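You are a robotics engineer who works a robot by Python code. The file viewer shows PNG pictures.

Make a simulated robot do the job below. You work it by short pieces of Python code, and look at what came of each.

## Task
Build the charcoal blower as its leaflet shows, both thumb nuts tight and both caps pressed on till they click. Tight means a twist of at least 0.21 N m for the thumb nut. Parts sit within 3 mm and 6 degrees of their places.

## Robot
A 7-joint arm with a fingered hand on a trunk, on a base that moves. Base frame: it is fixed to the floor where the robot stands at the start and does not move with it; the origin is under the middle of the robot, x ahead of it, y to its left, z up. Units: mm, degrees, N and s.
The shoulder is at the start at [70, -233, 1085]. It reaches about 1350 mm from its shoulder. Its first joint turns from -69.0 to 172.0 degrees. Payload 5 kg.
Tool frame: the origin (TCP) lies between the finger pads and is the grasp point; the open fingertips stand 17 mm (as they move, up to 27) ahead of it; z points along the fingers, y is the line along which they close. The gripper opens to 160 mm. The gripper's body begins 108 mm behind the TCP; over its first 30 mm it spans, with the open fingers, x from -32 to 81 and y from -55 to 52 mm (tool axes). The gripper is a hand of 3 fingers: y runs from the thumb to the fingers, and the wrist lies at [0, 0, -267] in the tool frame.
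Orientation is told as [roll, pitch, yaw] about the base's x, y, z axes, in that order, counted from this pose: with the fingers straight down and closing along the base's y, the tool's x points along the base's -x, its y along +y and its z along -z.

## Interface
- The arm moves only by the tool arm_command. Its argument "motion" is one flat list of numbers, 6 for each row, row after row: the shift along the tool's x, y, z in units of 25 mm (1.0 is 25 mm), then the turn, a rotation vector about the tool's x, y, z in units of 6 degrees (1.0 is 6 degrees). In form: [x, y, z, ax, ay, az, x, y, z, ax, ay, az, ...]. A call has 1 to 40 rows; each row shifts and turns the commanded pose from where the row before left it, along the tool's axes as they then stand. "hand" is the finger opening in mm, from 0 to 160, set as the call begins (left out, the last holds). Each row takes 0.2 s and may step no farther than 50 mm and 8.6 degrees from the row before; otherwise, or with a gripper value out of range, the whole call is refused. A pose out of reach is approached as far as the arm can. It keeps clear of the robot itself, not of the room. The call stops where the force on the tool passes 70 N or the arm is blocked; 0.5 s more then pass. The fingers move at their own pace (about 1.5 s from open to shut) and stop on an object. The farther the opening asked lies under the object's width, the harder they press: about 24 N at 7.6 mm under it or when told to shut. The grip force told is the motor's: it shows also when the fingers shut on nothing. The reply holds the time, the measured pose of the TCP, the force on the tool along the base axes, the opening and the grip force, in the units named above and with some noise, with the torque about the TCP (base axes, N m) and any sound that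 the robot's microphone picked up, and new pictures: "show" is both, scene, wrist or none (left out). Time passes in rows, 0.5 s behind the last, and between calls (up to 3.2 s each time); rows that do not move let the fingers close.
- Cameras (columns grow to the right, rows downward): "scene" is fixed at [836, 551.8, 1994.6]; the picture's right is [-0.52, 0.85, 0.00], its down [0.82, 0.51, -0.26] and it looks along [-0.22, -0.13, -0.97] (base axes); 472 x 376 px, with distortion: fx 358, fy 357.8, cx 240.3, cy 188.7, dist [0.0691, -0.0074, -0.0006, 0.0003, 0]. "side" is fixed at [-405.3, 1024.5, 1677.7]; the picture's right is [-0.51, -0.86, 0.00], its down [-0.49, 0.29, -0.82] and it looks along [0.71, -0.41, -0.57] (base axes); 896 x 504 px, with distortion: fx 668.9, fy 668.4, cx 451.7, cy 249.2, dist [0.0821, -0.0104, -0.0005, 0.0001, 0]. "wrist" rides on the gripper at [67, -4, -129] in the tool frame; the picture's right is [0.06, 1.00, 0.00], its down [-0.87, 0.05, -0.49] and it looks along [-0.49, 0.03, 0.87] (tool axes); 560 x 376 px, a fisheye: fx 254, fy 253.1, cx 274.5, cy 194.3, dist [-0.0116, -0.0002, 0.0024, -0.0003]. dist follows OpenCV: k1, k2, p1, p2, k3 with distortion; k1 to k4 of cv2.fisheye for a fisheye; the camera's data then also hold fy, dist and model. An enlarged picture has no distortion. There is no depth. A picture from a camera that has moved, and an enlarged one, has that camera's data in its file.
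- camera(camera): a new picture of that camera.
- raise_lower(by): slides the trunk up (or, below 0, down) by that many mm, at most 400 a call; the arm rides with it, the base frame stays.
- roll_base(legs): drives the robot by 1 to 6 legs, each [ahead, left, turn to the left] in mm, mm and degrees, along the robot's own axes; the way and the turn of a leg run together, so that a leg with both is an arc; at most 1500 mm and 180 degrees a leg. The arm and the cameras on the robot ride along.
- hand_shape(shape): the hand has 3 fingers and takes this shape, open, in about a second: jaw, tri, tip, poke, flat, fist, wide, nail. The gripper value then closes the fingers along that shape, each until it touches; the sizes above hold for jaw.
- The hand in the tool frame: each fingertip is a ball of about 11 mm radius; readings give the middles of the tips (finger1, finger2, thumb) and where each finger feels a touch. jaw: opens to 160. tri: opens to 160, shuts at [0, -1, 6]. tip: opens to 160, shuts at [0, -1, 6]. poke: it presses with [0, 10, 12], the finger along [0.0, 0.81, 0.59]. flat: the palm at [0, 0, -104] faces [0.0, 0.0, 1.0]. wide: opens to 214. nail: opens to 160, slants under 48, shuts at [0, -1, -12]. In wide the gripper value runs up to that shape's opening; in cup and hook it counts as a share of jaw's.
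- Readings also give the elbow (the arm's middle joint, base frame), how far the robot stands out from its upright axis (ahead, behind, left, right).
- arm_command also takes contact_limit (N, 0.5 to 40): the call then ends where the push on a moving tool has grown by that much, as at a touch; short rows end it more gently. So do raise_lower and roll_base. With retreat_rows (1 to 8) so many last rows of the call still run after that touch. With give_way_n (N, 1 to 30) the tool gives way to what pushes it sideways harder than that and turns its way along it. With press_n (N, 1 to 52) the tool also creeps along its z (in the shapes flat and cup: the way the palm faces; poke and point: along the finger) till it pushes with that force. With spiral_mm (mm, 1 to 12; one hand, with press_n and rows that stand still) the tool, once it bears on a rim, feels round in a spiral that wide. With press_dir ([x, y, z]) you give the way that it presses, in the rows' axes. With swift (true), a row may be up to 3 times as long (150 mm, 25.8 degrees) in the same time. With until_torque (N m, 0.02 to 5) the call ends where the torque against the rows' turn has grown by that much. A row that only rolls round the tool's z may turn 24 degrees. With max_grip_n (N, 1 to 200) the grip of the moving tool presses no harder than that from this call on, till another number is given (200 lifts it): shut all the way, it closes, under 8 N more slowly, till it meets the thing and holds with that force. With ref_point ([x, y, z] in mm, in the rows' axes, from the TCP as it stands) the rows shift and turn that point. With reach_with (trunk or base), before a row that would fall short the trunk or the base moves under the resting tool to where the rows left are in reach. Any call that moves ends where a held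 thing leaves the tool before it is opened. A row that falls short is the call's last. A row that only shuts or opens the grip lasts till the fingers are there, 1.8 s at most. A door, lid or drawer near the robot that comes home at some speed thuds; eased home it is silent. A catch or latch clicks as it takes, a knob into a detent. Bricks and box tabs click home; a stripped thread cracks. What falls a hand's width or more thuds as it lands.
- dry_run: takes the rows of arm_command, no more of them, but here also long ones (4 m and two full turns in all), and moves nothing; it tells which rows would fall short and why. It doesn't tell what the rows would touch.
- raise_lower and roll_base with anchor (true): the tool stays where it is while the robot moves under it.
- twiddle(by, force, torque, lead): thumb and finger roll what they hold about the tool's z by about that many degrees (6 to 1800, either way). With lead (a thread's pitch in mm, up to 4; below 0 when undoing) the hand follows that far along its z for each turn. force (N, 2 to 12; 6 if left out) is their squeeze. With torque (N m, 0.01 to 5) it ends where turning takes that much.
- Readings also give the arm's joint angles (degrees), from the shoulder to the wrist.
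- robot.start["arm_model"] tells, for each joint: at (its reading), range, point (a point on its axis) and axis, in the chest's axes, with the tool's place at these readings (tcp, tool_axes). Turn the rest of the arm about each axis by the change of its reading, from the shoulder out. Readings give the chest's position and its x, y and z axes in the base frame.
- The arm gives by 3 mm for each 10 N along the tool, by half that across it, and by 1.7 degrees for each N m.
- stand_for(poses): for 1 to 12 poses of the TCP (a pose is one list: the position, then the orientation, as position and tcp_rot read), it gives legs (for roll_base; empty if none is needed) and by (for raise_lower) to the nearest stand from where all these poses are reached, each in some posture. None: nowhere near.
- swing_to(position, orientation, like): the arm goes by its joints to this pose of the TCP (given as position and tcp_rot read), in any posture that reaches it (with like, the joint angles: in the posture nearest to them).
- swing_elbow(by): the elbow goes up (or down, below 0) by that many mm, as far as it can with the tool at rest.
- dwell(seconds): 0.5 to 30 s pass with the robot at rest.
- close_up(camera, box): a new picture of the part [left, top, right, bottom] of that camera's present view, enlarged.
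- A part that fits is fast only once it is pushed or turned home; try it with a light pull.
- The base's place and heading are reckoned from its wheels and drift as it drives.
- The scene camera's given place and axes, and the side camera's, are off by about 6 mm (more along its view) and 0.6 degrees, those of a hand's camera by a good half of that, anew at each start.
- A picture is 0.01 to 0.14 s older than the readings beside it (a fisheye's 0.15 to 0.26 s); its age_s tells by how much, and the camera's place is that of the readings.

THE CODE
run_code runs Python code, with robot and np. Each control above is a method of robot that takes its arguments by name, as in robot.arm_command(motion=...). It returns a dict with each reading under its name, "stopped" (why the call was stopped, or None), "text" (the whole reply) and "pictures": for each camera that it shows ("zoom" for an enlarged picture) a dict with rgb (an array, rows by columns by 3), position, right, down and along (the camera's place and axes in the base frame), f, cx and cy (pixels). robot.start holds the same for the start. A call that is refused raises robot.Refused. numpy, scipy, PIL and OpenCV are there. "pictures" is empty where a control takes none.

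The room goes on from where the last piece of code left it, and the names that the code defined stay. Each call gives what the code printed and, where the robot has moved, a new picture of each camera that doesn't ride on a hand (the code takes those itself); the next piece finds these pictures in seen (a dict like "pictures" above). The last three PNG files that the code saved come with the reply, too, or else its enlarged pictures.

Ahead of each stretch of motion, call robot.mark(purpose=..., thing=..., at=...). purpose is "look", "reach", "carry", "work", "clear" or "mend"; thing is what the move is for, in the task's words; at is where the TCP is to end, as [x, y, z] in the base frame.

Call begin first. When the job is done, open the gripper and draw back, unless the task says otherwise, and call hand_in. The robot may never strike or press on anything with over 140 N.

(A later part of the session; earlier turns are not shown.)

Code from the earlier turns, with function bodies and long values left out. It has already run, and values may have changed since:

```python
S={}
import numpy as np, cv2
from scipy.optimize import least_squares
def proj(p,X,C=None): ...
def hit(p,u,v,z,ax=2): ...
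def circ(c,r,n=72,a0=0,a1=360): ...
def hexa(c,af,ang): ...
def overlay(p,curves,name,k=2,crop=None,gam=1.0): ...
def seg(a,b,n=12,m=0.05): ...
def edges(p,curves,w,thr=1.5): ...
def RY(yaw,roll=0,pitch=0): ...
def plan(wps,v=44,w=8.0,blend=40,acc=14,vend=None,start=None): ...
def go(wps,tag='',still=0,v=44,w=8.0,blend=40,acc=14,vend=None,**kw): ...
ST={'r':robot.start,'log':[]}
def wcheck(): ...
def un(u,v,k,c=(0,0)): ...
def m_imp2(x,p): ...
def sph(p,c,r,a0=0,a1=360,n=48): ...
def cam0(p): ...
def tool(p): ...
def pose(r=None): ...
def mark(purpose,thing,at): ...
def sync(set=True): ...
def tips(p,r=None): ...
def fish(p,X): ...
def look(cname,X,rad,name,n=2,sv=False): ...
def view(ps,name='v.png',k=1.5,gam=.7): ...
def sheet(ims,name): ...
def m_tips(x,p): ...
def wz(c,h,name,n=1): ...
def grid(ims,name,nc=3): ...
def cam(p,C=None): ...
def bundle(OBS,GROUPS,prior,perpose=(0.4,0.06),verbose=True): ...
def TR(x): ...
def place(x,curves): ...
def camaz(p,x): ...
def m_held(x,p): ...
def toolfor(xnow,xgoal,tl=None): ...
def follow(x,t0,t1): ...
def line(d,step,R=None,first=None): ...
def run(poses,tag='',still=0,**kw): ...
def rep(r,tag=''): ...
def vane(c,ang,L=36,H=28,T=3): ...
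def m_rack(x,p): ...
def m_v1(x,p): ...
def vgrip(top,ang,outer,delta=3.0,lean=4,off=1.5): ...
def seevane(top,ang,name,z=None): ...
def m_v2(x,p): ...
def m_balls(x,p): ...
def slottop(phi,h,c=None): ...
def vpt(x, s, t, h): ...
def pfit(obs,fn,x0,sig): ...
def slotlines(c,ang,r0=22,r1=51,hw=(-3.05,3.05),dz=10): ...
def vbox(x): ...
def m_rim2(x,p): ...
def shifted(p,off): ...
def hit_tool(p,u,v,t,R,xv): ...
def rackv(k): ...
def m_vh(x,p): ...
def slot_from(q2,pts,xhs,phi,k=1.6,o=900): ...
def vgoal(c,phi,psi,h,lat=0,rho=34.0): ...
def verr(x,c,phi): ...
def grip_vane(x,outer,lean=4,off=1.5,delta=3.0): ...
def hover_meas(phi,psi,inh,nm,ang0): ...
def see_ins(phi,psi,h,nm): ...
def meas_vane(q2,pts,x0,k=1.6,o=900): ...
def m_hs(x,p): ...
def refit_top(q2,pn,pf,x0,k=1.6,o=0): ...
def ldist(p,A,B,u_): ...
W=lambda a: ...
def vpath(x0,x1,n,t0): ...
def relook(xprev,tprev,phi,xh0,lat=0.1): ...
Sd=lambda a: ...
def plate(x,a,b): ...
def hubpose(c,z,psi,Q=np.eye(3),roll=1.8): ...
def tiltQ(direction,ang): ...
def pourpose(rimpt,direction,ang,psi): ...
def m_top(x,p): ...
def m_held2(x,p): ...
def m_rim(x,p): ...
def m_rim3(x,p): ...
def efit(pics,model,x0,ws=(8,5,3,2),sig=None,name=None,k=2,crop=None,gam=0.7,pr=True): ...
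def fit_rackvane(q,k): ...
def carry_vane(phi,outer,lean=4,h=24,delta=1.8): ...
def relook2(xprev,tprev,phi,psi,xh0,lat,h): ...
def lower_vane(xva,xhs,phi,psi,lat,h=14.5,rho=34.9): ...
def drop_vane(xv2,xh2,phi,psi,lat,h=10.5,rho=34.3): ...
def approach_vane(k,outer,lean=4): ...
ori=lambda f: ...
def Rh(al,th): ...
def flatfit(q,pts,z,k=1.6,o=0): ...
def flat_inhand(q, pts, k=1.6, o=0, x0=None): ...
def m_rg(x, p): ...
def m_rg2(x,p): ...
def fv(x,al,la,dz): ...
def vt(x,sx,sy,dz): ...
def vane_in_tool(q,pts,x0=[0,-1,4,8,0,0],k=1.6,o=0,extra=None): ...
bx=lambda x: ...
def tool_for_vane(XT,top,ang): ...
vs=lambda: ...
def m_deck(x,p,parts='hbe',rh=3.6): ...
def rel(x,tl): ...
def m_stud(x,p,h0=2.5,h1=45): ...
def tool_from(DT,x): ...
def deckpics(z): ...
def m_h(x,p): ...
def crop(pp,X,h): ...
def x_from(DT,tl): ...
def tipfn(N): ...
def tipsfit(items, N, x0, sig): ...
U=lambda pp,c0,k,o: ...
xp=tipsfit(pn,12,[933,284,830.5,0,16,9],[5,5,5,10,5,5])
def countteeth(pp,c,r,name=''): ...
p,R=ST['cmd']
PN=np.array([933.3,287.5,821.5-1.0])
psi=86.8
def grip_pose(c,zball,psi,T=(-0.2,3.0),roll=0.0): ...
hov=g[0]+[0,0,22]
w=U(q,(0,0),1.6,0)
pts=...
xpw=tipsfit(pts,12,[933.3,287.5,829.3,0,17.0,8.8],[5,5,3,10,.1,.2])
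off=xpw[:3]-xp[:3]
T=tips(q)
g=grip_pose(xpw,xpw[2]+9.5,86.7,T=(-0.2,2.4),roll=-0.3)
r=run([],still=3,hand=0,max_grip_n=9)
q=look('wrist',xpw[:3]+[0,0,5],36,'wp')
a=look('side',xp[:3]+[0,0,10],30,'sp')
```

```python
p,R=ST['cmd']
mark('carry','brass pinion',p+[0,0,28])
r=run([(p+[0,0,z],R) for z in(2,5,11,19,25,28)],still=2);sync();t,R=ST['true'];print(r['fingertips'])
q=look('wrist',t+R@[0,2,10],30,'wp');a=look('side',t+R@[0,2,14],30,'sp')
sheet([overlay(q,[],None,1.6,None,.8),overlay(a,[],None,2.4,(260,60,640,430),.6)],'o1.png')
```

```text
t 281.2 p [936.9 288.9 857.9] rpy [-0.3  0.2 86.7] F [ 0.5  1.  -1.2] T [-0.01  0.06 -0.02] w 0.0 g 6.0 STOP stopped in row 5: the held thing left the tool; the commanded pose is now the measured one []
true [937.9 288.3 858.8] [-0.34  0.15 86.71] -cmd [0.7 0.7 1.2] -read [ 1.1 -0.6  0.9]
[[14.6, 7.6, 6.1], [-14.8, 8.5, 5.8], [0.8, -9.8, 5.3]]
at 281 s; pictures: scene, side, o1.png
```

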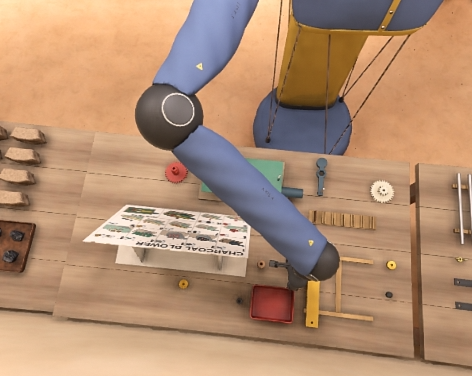

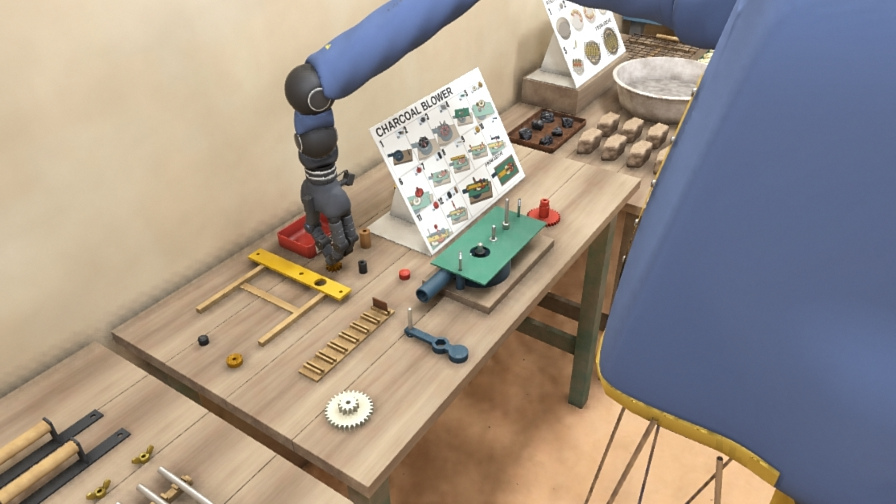

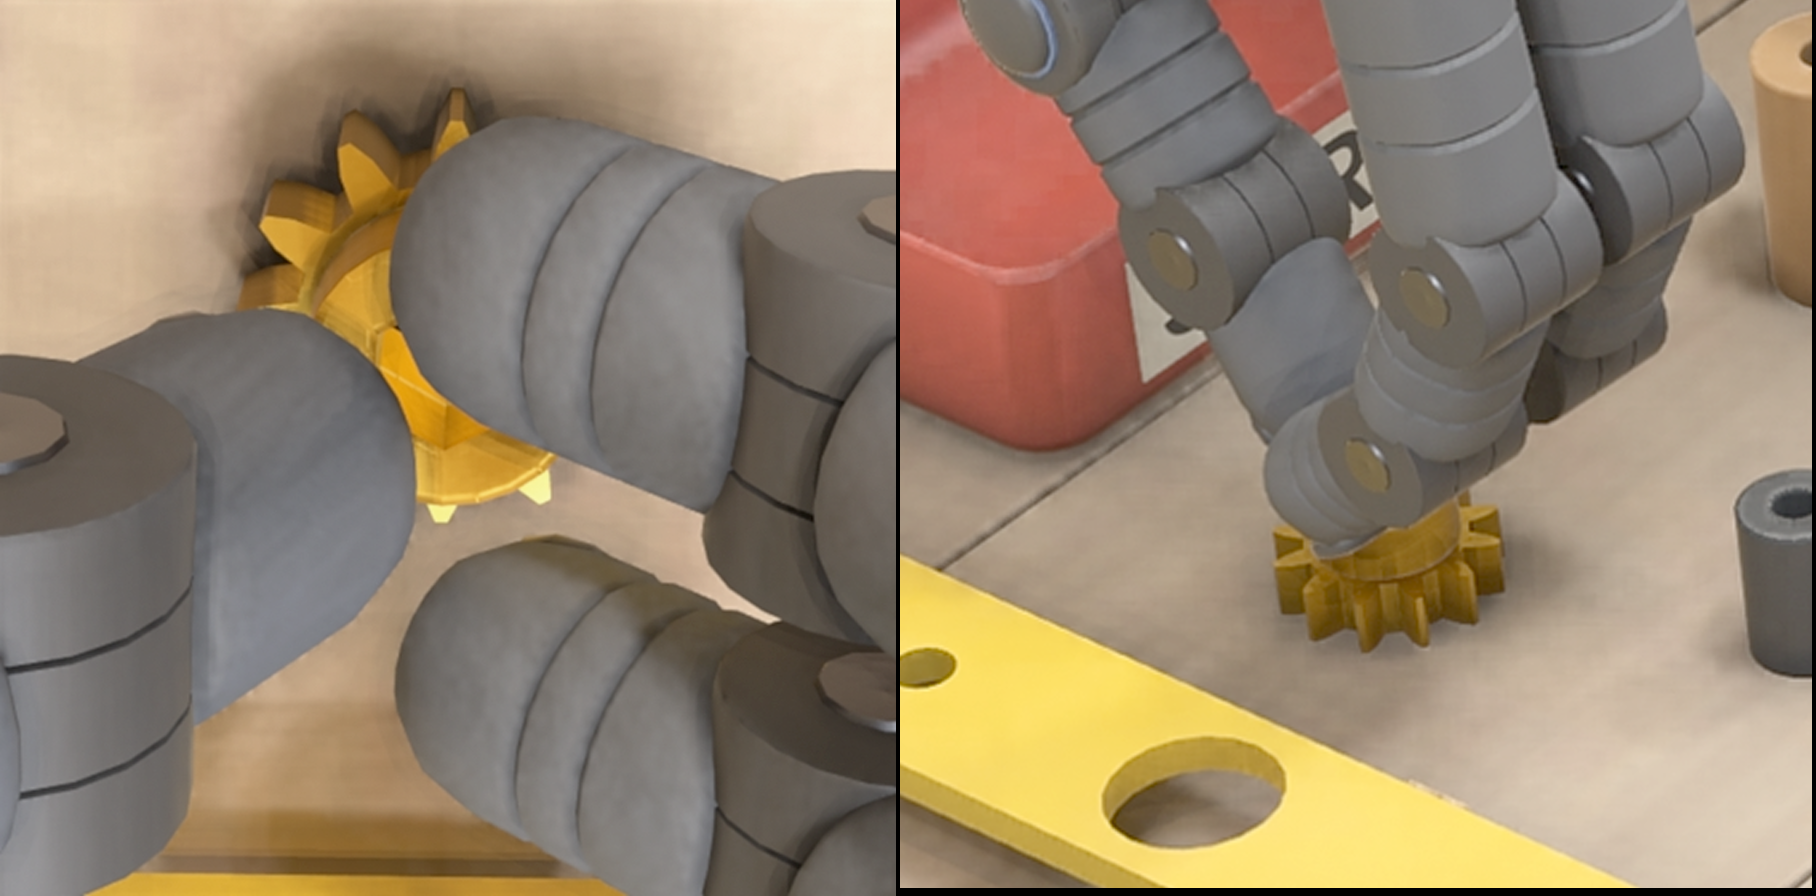

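```python
p,R=ST['cmd']
mark('mend','brass pinion',p+[0,0,42])
psi=71.7
r=go([(p+[0,0,42],RY(psi))])
r=robot.hand_shape(shape='nail');rep(r)
Rn=RY(psi);tg=np.r_[xpw[:2],xpw[2]-5.0]-Rn@[-0.2,2.2,0]
mark('mend','brass pinion',tg+[0,0,24])
p,R=ST['cmd']
r=run([(p,R)]*4+plan([(tg+[0,0,24],Rn)],v=12,acc=4),hand=28,still=2);sync();print(r['fingertips'])
q=look('wrist',xpw[:3]+[0,0,5],36,'wp');a=look('side',xp[:3]+[0,0,20],50,'sp')
sheet([overlay(q,[],None,1.6,None,.7),overlay(a,[],None,1.7,(200,0,700,506),.6)],'o1.png')
```

```text
t 282.8 p [935.9 288.  901.7] rpy [ 0.  -0.2 71.7] F [-0.4 -0.2  0.6] T [-0.   -0.03  0.  ] w 0.0 g 9.1  []
 t 283.7 p [935.9 288.  901.4] rpy [ 0.1 -0.1 71.7] F [ 0.3  0.8 -0.1] T [-0.    0.02  0.01] w 159.9 g 0.2  []
 t 288.9 p [936.6 288.3 847.9] rpy [ 0.1 -0.1 71.7] F [ 0.7 -0.3  0.2] T [ 0.01 -0.04  0.01] w 29.2 g 0.1  ['mean force: [0.37, 0.22, 0.01]']
true [936.3 285.8 848. ] [ 0.07 -0.06 71.65] -cmd [-0.4 -1.2  0.3] -read [-0.2 -2.5  0.1]
[[15.4, 24.5, -12.1], [-15.1, 25.6, -11.5], [-0.2, -27.5, -12.9]]
at 289 s; pictures: scene, side, o1.png
```

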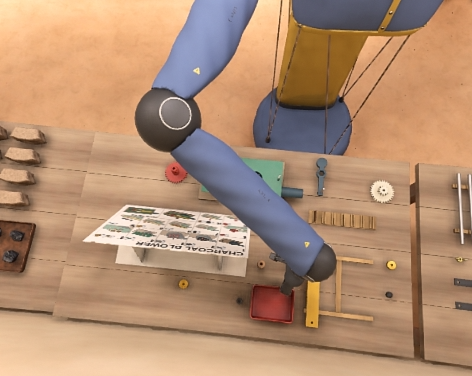

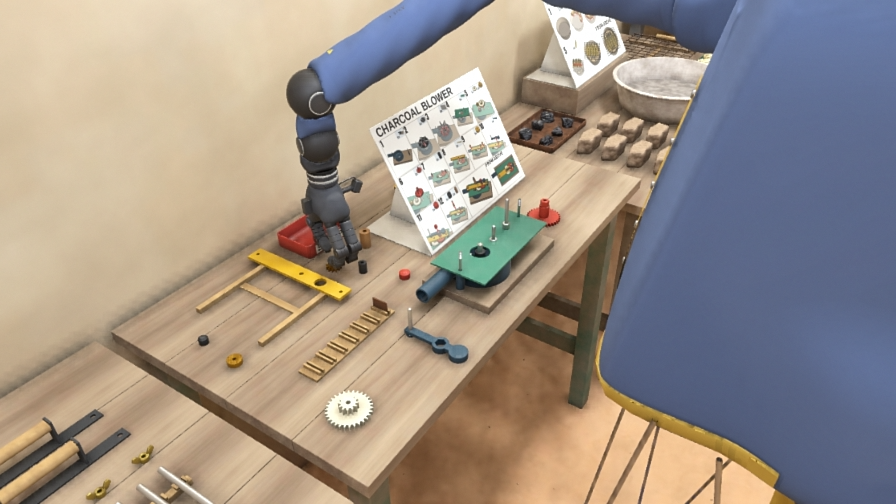

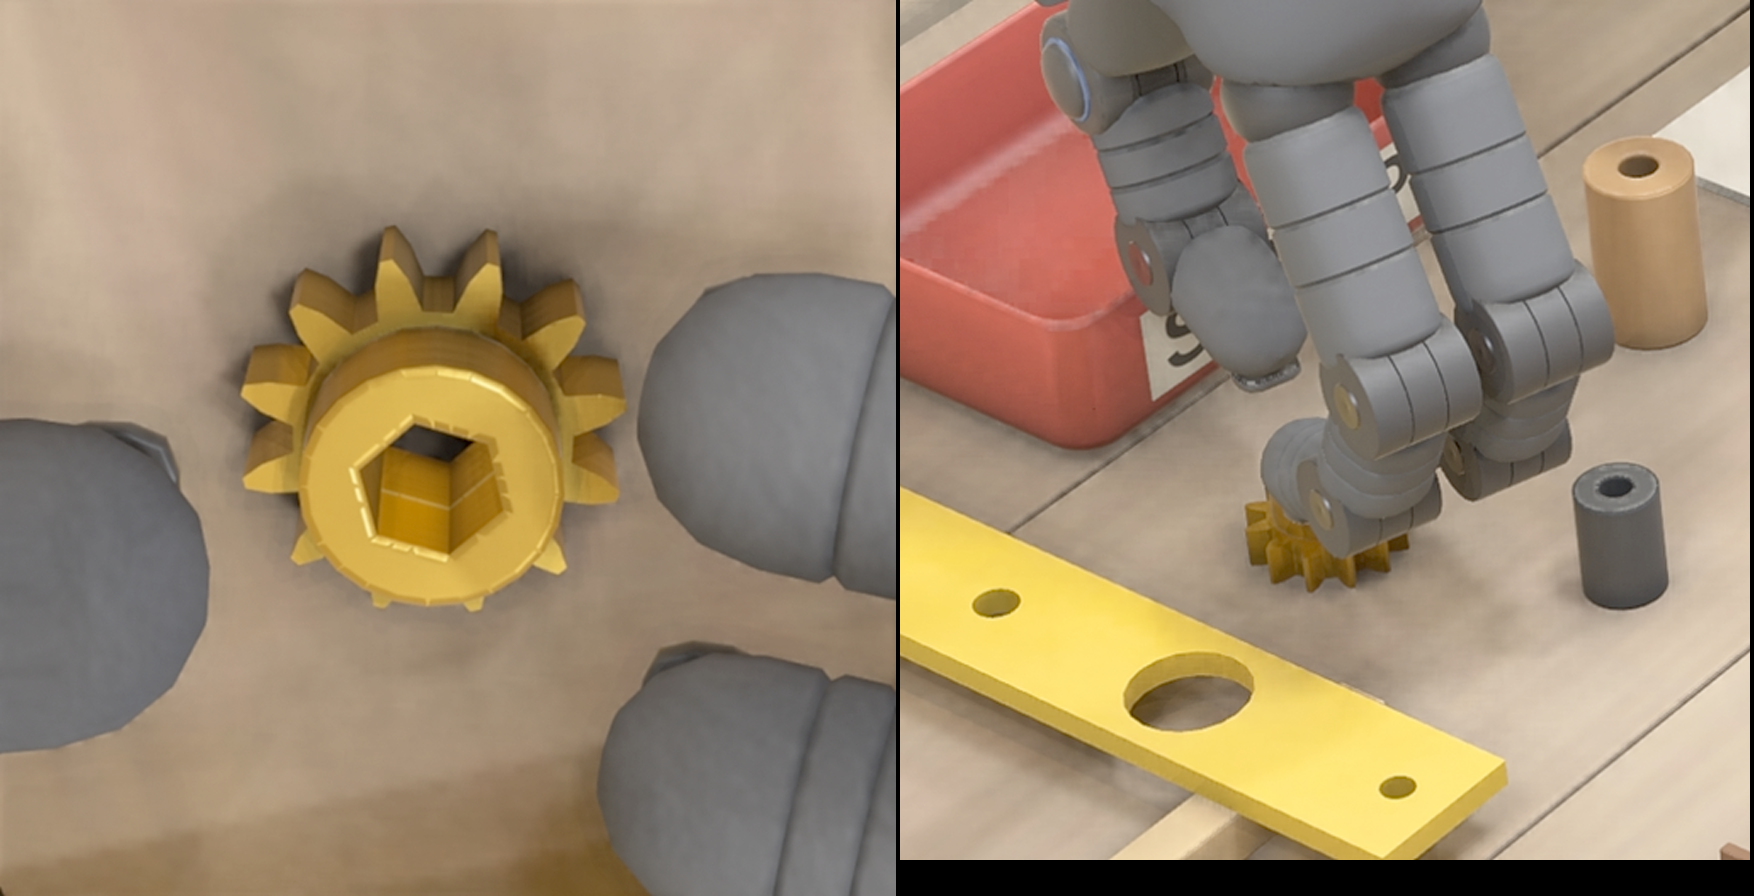

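```python
w=U(q,(0,0),1.6,0)
pts=[w(387,259),w(492,264),w(292,308),w(582,318),w(242,392),w(624,408),w(245,486),w(618,500),w(293,561),w(564,571),w(379,607),w(476,611),w(391,227,1),w(492,231,1),w(305,269,1),w(576,279,1)]
xpw=tipsfit(pts,12,[934.5,287,828.7,0,17.0,8.8],[5,5,3,10,.1,.2])
ST['cmd']=(tool(q)[0],ST['cmd'][1])
psi=(xpw[3]+15-60)%30+60;Rn=RY(psi,0.3);print(psi)
tg=np.r_[xpw[:2],xpw[2]-5.0]-Rn@[-0.1,2.0,0]
mark('reach','brass pinion',tg)
r=go([(tg+[0,0,10],Rn),(tg,Rn)],v=9,blend=4,acc=5)
r=run([],still=3,hand=0,max_grip_n=8);print(r['fingertips'])
q=look('wrist',xpw[:3]+[0,0,5],36,'wp');a=look('side',xp[:3]+[0,0,10],30,'sp')
sheet([overlay(q,[circ(xpw[:3]+[0,0,8.8],10.8,48)],None,1.6,None,.7),overlay(a,[],None,2.4,(260,60,640,430),.6)],'o1.png')
```

```text
pfit [936.   288.4  827.88   0.08  17.03   8.5 ] [ -1.5  -0.4  -0.7  -3.1   1.7  -0.   -0.7  -5.1   3.1  -0.3   3.   -8.7   4.3  -1.5 -29.4  38.5   7.4  -0.8   4.3  -5.9   6.8  -2.7   6.2  -4.8  -1.6  -1.
  -1.3  -3.1  -1.6   2.7  -0.1  -2.4]
pfit [936.3  288.05 829.55  -1.89  17.     8.83] [-0.6  1.1  0.8  0.6  0.9 -0.1 -0.   0.7  0.  -1.   1.8 -1.8 -0.7 -1.7  0.3 -1.6  1.   0.5 -0.9  0.4 -0.2  0.3 -0.2 -0.  -0.6 -0.5  0.  -0.5 -2.1  1.5  0.4
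  2.1]
73.11082961731577
 t 290.4 p [938.6 289.7 823.4] rpy [ 0.  -0.2 73.1] F [-0.  -0.1 -0.2] T [-0.02 -0.04  0.  ] w 28.4 g 0.1  []
 t 291.7 p [938.4 289.6 823.8] rpy [ 0.1 -0.2 73.1] F [-0.1 -0.   0.7] T [-0.01  0.   -0.01] w 20.0 g 8.3  ['mean force: [0.0, -0.16, 0.38]', 'touch: [[10.8, 13.9, -2.0], [-12.3, 14.0, -2.1], [0.2, -14.8, -2.2]]']
[[14.7, 19.7, -10.3], [-14.9, 20.3, -12.3], [0.4, -22.8, -12.8]]
at 292 s; pictures: scene, side, o1.png
```

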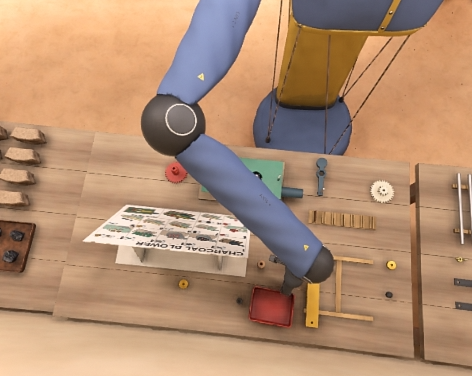

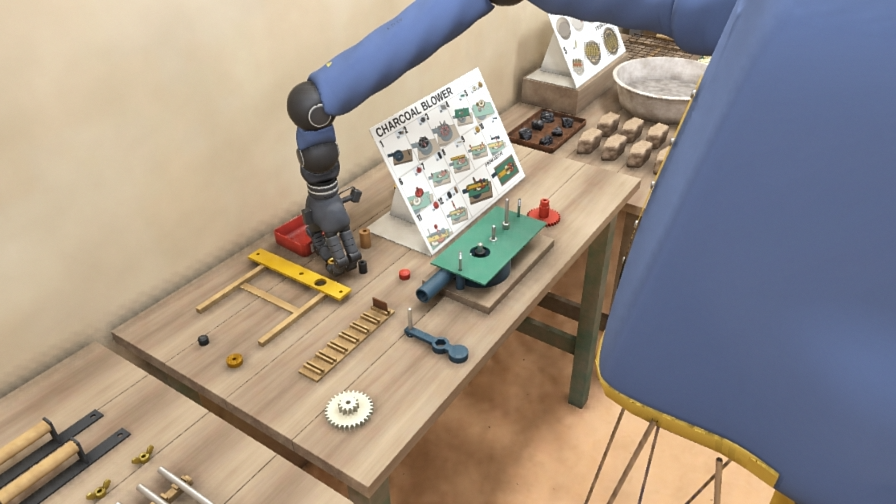

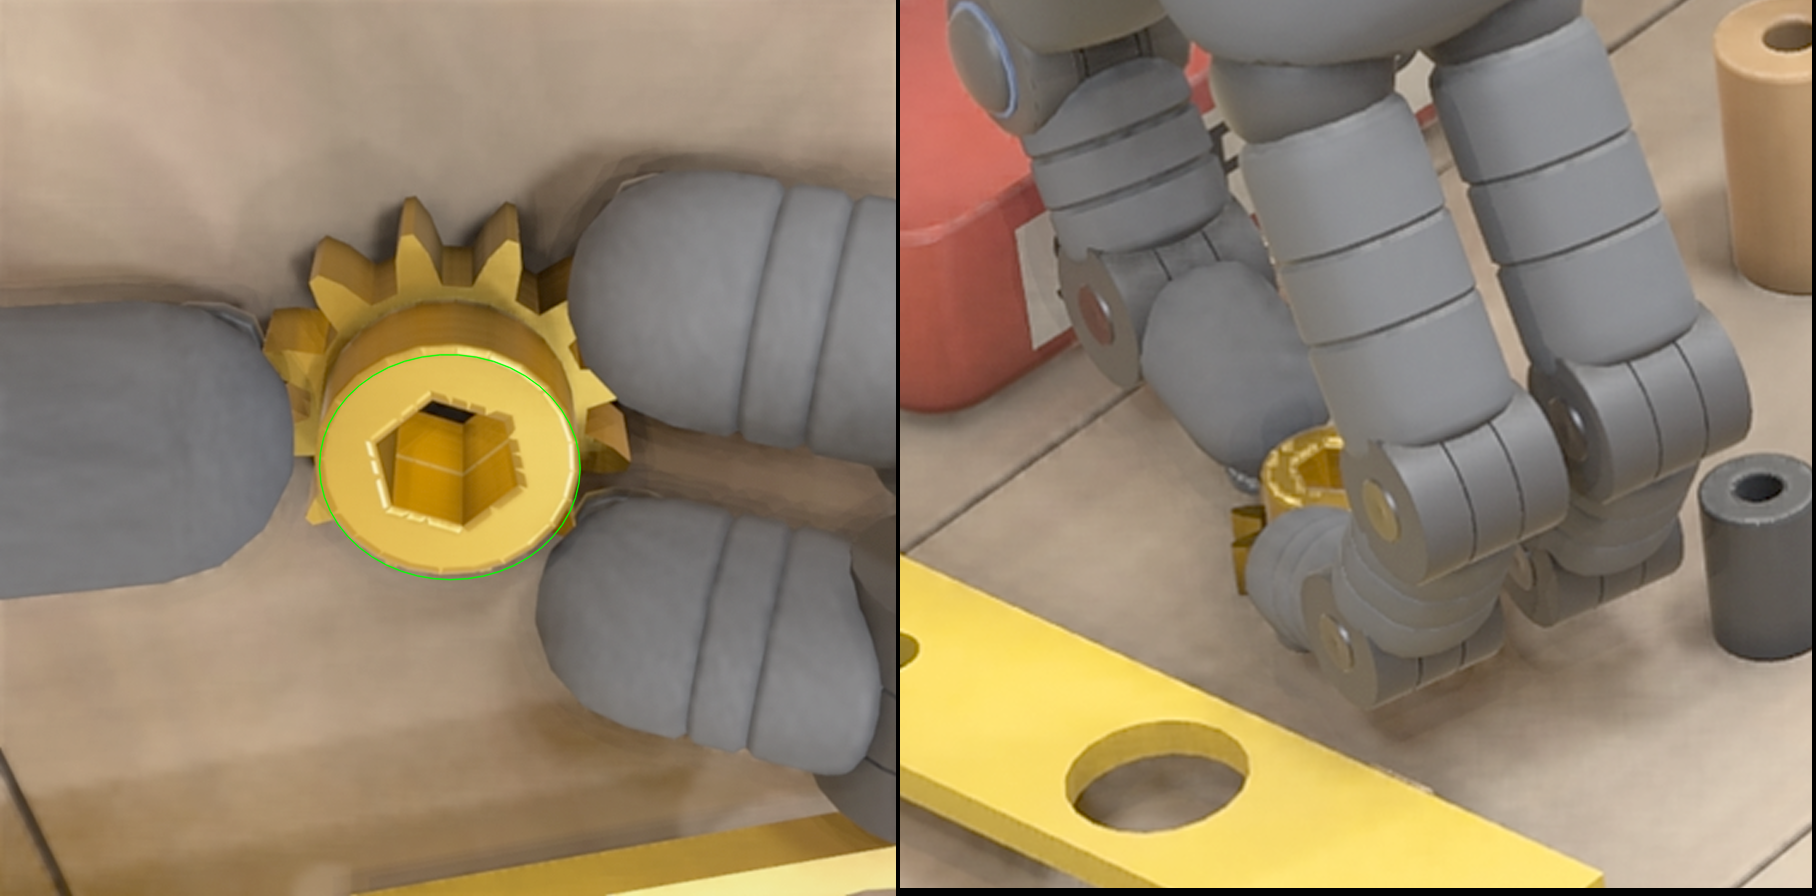

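```python
p,R=ST['cmd']
mark('carry','brass pinion',p+[0,0,45])
r=run([(p+[0,0,z],R) for z in(2,5,11,19,28,37,43,45)],still=2);sync();t,R=ST['true'];print(r['fingertips'])
q=look('wrist',t+R@[0,2,-6],30,'wp');b=look('scene',[1060,225,840],90,'c_bin')
sheet([overlay(q,[],None,1.6,None,.8),overlay(b,[],None,2,None,.8)],'o1.png')
sheet([overlay(S['c_small'],[],None,2,None,.8)],'o2.png')
```

```text
t 293.8 p [937.8 288.3 870. ] rpy [ 0.  -0.2 73.1] F [ 0.2 -0.7 -1.3] T [-0.01  0.02 -0.02] w 19.8 g 7.6  ['mean force: [0.14, -0.07, -0.7]', 'touch: [[11.6, 14.4, -1.8], [-12.4, 14.5, -0.9], [1.0, -14.9, -2.1]]']
true [937.9 289.1 869.8] [ 0.16 -0.18 73.04] -cmd [-0.3  1.7  0.3] -read [ 0.1  0.8 -0.2]
[[14.7, 19.7, -10.3], [-15.2, 21.7, -10.9], [0.4, -22.8, -12.8]]
at 294 s; pictures: scene, side, o1.png, o2.png
```

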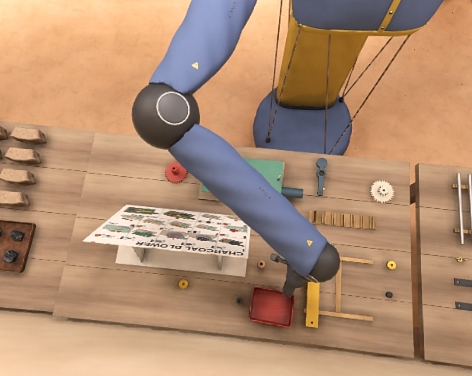

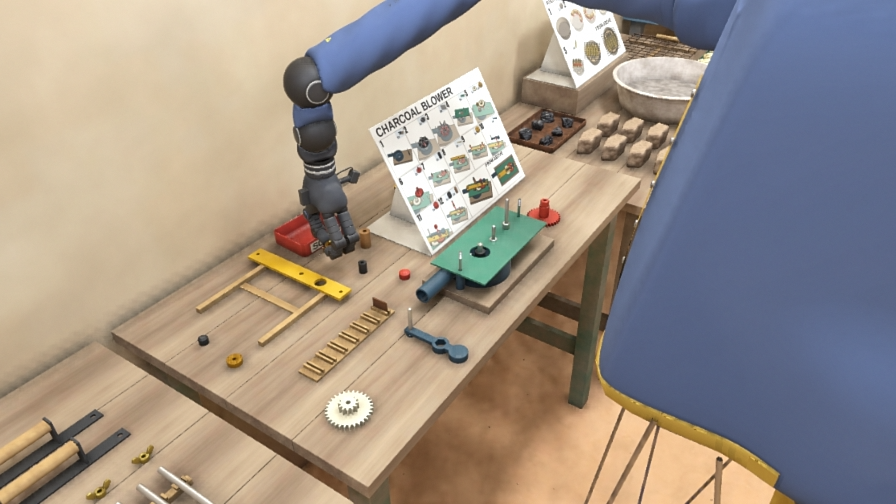

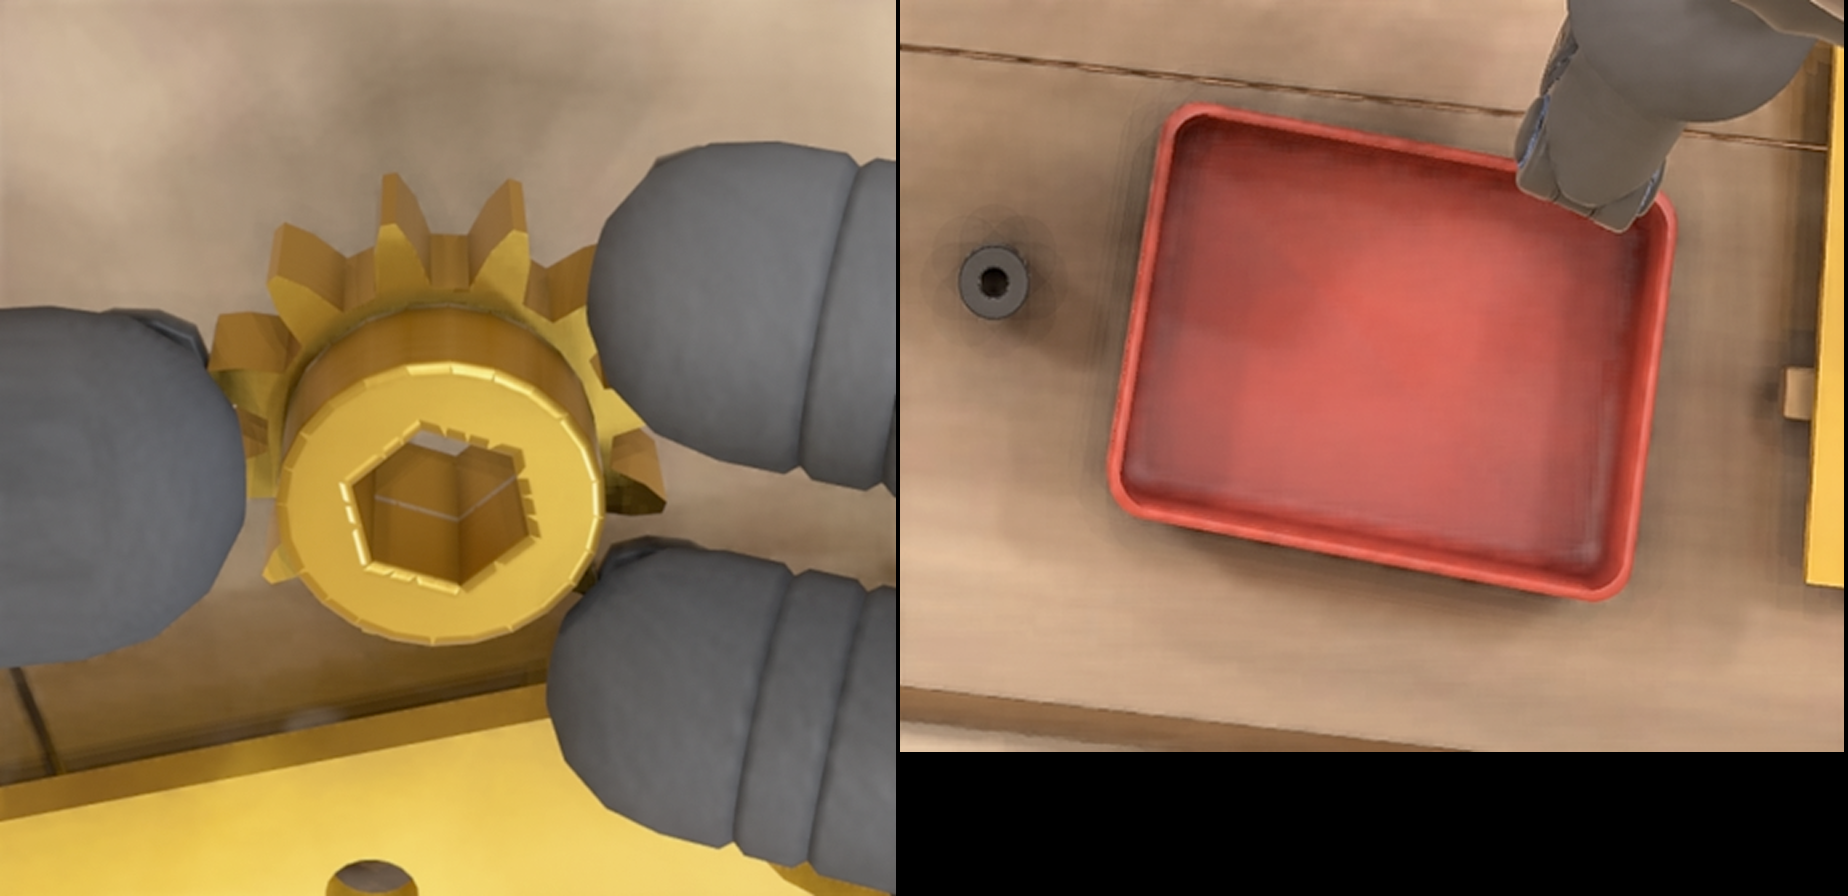

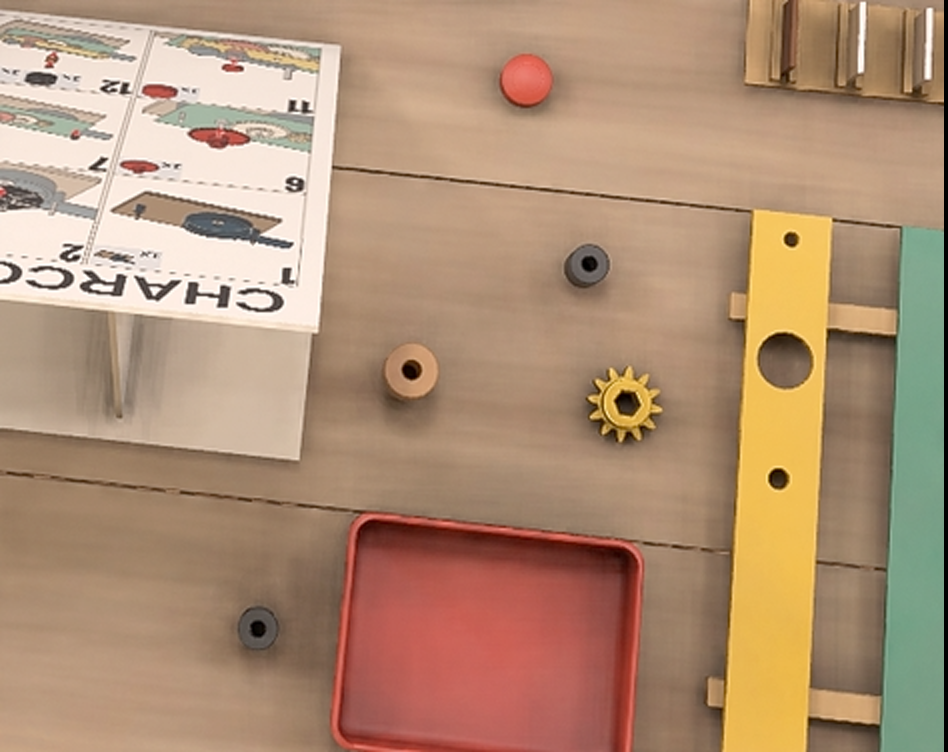

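```python
def lp(x,X): return place(x,[np.atleast_2d(np.array(X,float))])[0]
def fit6(items,curves,x0,sig,pics=None,ws=(5,3,2)):
    """items: (pic,uv,local point); curves: fn(x,p)->curves for edge fit"""
    x=np.array(x0,float);x0=x.copy();sig=np.array(sig,float)
    fp=lambda y:np.concatenate([(proj(pp,lp(y,X))[0]-uv_)*1.2 for pp,uv_,X in items]) if items else np.zeros(0)
    if items: x=least_squares(lambda y:np.r_[fp(y),(y-x0)/sig],x).x
    if curves:
        for w in ws:
            E=[edges(p,curves(x,p),w) for p in pics];sc=max(.7,w/4)
            raw=lambda y:np.concatenate([((proj(p,c)-e)*nn).sum(1)*wt for p,Ep in zip(pics,E) for c,(e,nn,wt) in zip(curves(y,p),Ep)])
            def f(y):
                r=raw(y);return np.r_[np.sign(r)*sc*np.sqrt(np.log1p((r/sc)**2)),fp(y),(y-x0)/sig]
            x=least_squares(f,x,max_nfev=25).x
        r=raw(x);print('edges med',np.median(np.abs(r[r!=0])).round(2))
    print('fit6',x.round(2),fp(x).round(1));return x
def toothitems(pts,x,N,rt,h):
    out=[]
    for pp,uv_,lo in pts:
        X=hit(pp,*uv_,x[2]-(h if lo else 0));a_=np.degrees(np.arctan2(X[1]-x[1],X[0]-x[0]))-x[3];a_=np.radians(round(a_/(360/N))*360/N)
        out.append((pp,np.array(uv_),[rt*np.cos(a_),rt*np.sin(a_),-h if lo else 0]))
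    return out
t,R=tool(q);w=U(q,(0,0),1.6,0)
x0=np.r_[t+R@[0,2,-4.5],88.1,0,0]
m_pin=lambda x,p:place(x,[circ(np.array([0,0,8.8]),10.8,48)])
it=toothitems([w(389,224),w(516,232),w(271,282),w(212,369),w(664,504),w(266,575),w(391,174,1),w(514,181,1),w(287,225,1),w(220,315,1)],x0,12,17,8.8)
xq=fit6(it,m_pin,x0,[3,3,3,5,3,3],[q])
PT=rel(xq,(t,R));print(PT[0].round(2))
a=look('side',[659.5,141.2,897],20,'s_sh')
def m_hex(x,p,af=10.0):
    H=hexa(np.array(x[:3]),af,x[3]);return [seg(H[i],H[i+1],8,.15) for i in range(6)]
xsh=efit([a],m_hex,[659.5,141.2,903.5,58],ws=(3,2),sig=[1,.2,1,10])
sheet([overlay(q,m_pin(xq,q)+place(xq,[hexa(np.array([0,0,8.8]),11,0),circ(np.zeros(3),17,13)]),None,1.6,None,.8),overlay(a,m_hex(xsh,a),None,6,crop(a,[659.5,141.2,897],70),.7)],'o1.png')
```

```text
edges med 0.6
fit6 [936.83 290.35 872.63  88.29  -1.84   0.42] [-1.1  0.6  2.1  0.3  1.2 -2.9 -2.8  3.4 -1.2  1.   2.3 -2.2  0.6 -0.2  1.7 -0.  -3.1 -0.   1.2  1.5]
[-0.93  1.36 -2.8 ]
fit [659.71 141.2  903.59  63.18] n 48 med 0.39 inl 0.81
at 294 s; pictures: o1.png
```

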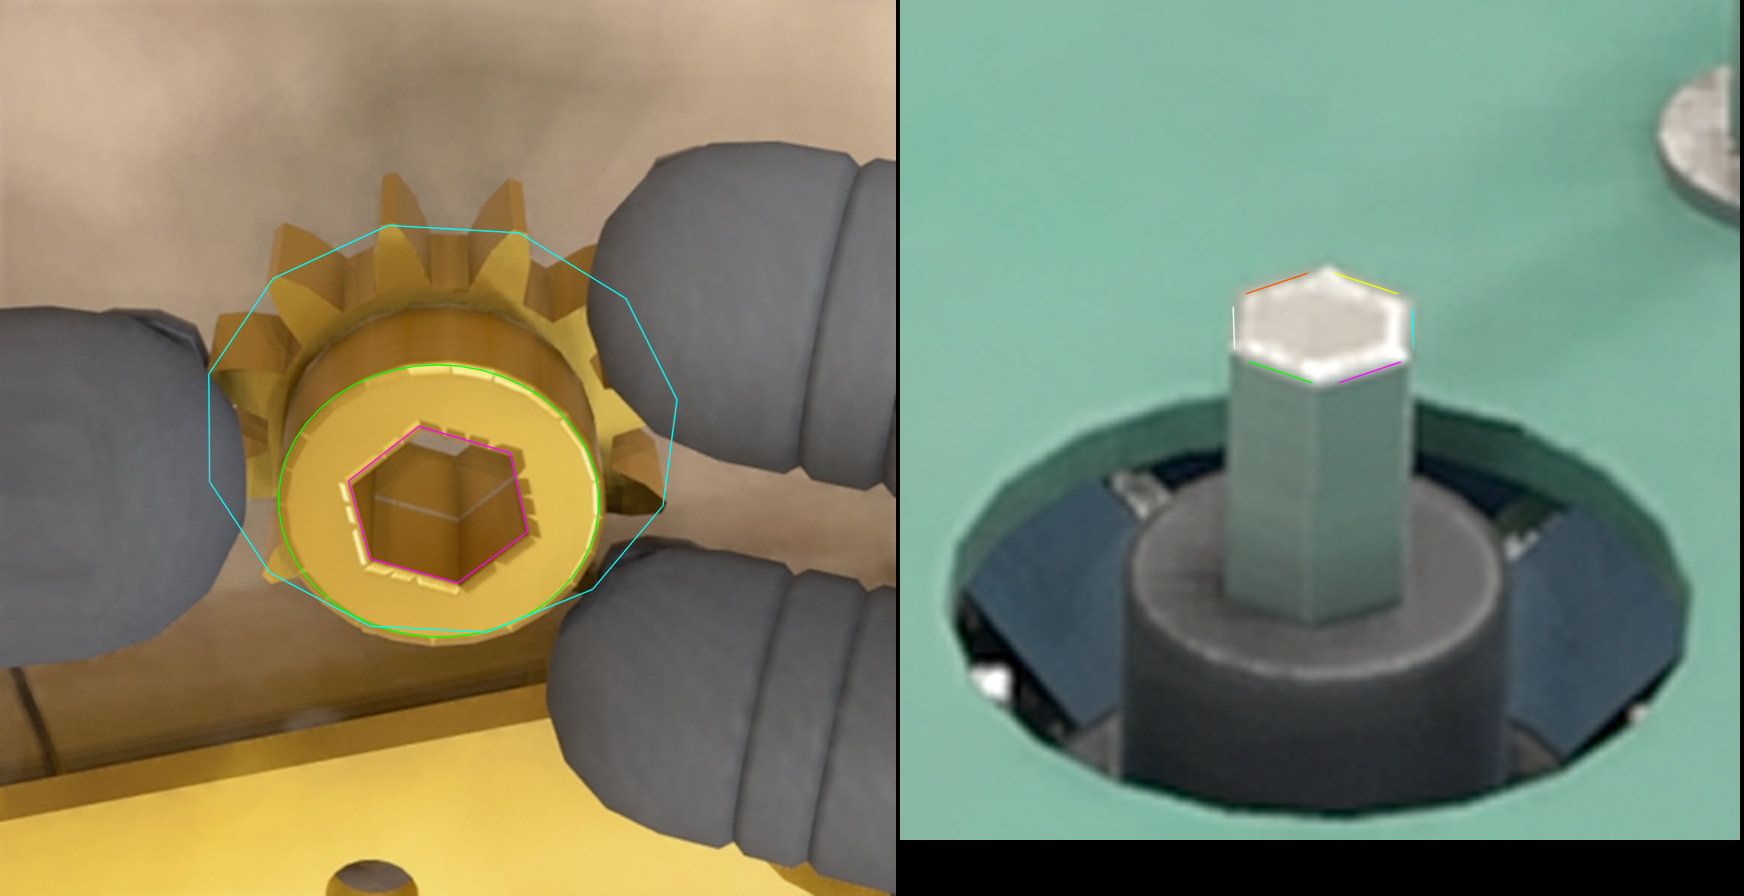

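```python
xq=fit6(it,m_pin,xq,[3,3,3,5,2,2],[q],ws=(8,5,3))
PT=rel(xq,(t,R));print(PT[0].round(2))
SH=np.array([659.7+.3,141.2+1.8,903.5-.7])
hov=tool_from(PT,[SH[0],SH[1],SH[2]+16+8.8,119,0,0]);p,R=ST['cmd']
mark('carry','brass pinion',hov[0])
wp=[(p+[-10,0,60],R),(np.array([790,240,975.]),RY(88)),(hov[0]+[10,5,50],hov[1]),hov]
r=go(wp,blend=[30,60,30],acc=9,v=38,still=2);sync()
q=look('wrist',SH+[0,0,5],34,'wp');a=look('side',SH+[0,0,10],30,'sp')
sheet([overlay(q,[],None,1.6,None,.7),overlay(a,[],None,2.4,(260,60,640,430),.6)],'o1.png')
```

```text
edges med 0.69
fit6 [936.83 290.34 872.64  88.3   -1.87   0.48] [-1.2  0.7  2.1  0.4  1.1 -2.9 -2.8  3.4 -1.2  1.   2.3 -2.3  0.6 -0.2  1.7 -0.  -3.1 -0.   1.2  1.4]
[-0.93  1.36 -2.81]
 t 296.5 p [718.9 186.  974.8] rpy [-0.  -1.5 97.6] F [ 0.1  0.  -0.2] T [-0.    0.02  0.  ] w 5.7 g 0.0 STOP stopped in row 12: the held thing left the tool; the commanded pose is now the measured one []
true [717.8 184.3 974.8] [ 0.07 -1.28 97.64] -cmd [-1.2 -2.5  0.2] -read [-1.1 -1.7  0. ]
at 297 s; pictures: scene, side, o1.png
```

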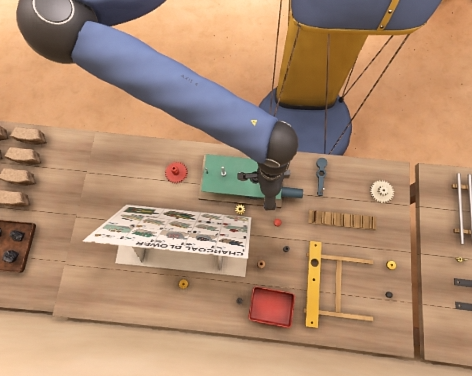

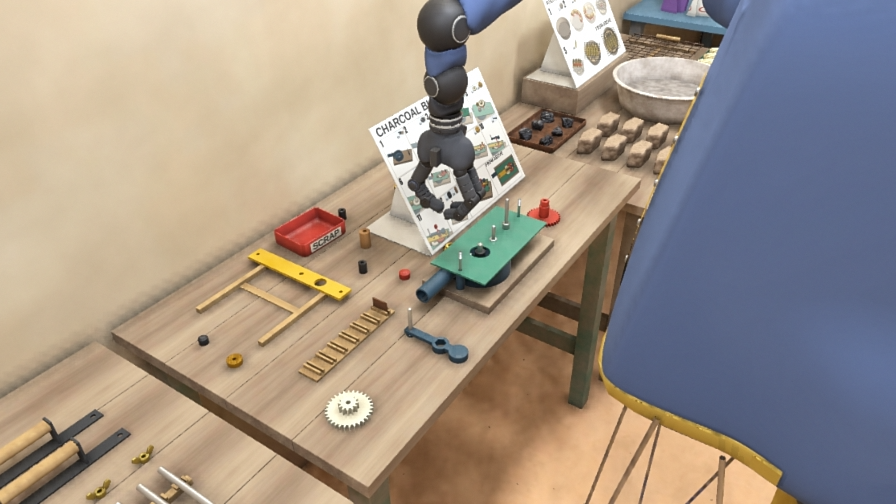

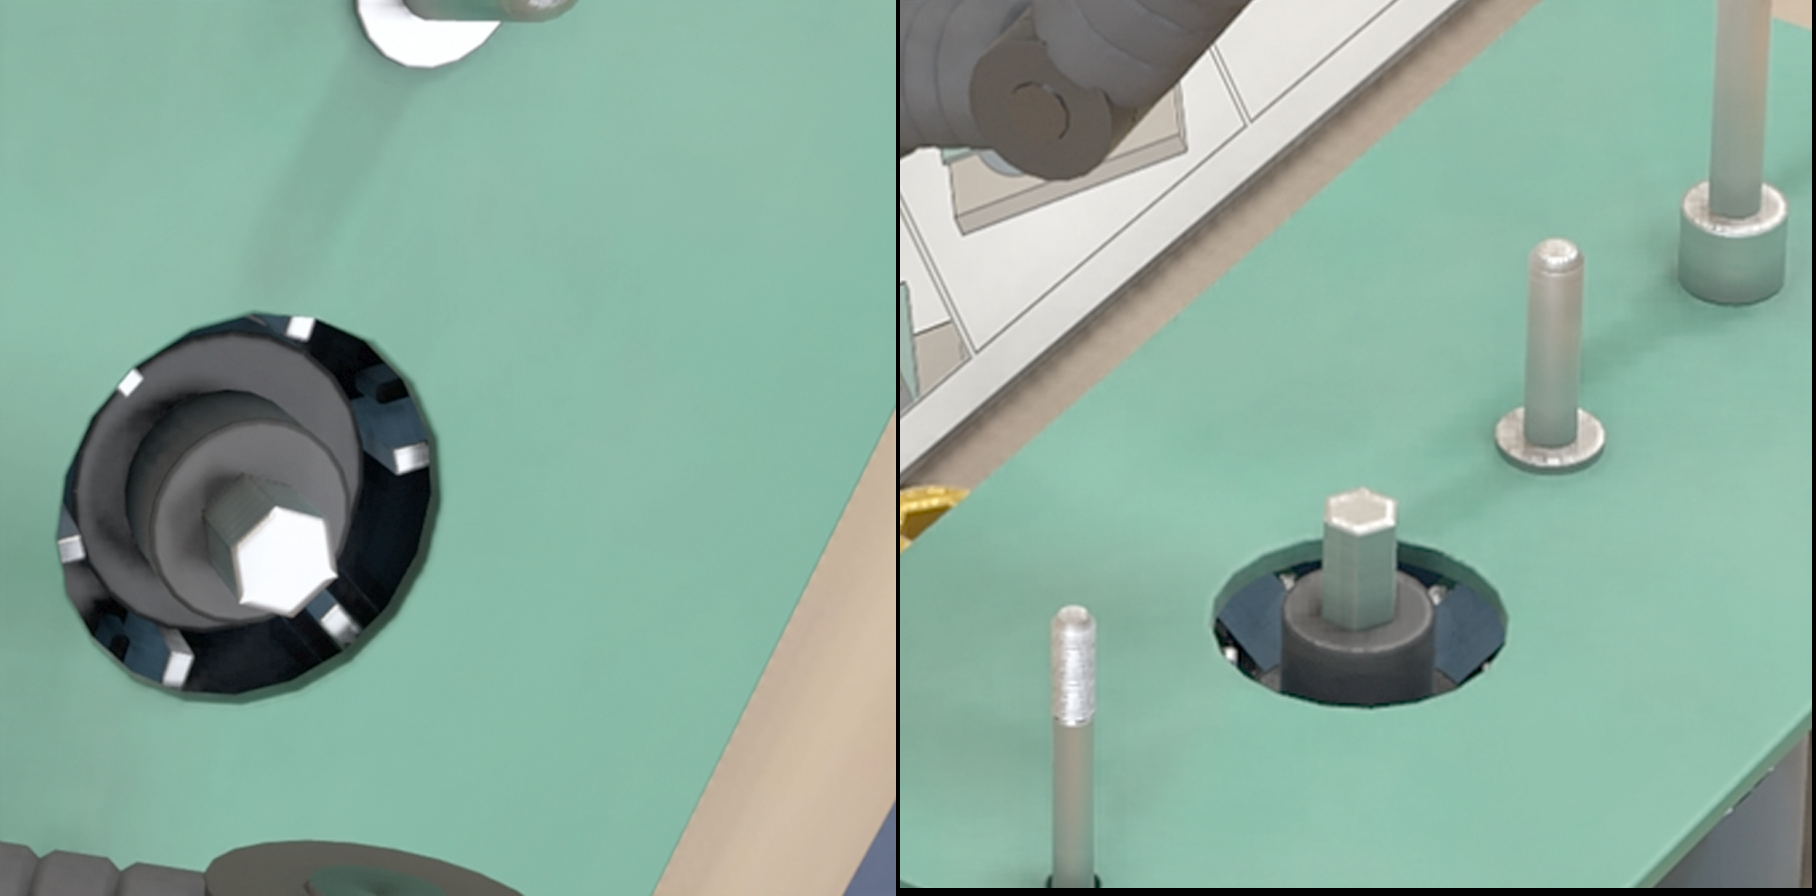

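```python
print(ST['r']['text'][:700])
Xp=hit(seen['scene'],241,209,830);print(Xp)
b=look('scene',Xp,45,'c_pf');a=look('side',Xp,40,'s_pf');q=look('wrist',Xp,60,'w_pf')
sheet([overlay(b,[],None,2.2,None,.8),overlay(a,[],None,1.6,(200,0,700,506),.7)],'o1.png')
sheet([overlay(q,[],None,1.6,None,.8)],'o2.png')
```

```text
t: 296.5
position: [567.8, 473.9, 974.8]
tcp_rot: [0.0, -1.5, 122.9]
contact_force: [0.1, 0.1, -0.2]
torque: [-0.01, 0.02, 0.0]
grip_width: 5.7
grasp_force: 0.0
shape: nail
fingertips: [[14.9, 12.5, -11.5], [-15.0, 13.1, -12.1], [-0.6, -15.3, -12.8]]
joint angles: [102.8, 46.0, -117.9, 124.2, -68.5, -2.7, -19.2]
elbow: [634.7, 73.5, 1488.6]
joints allow a turn about the tool's z of: [190.0, -150.0]
trunk travel left (down, up): [-804.0, 136.0]
robot x, y, heading: [-74.7, 387.3, 28.2]
stands out: [692.0, 280.0, 280.0, 712.0]
chest position: [-67.8, 389.2, 1413.6]
chest axes: [[0.8816, 0.472, -0.0054], [-0.472, 0.8816, 0.0031], [0.0062, -0.0002, 1.0]]
stopped in row 12: the held thing left th
[757.6625857  103.35932189 830.        ]
at 297 s; pictures: o1.png, o2.png
```

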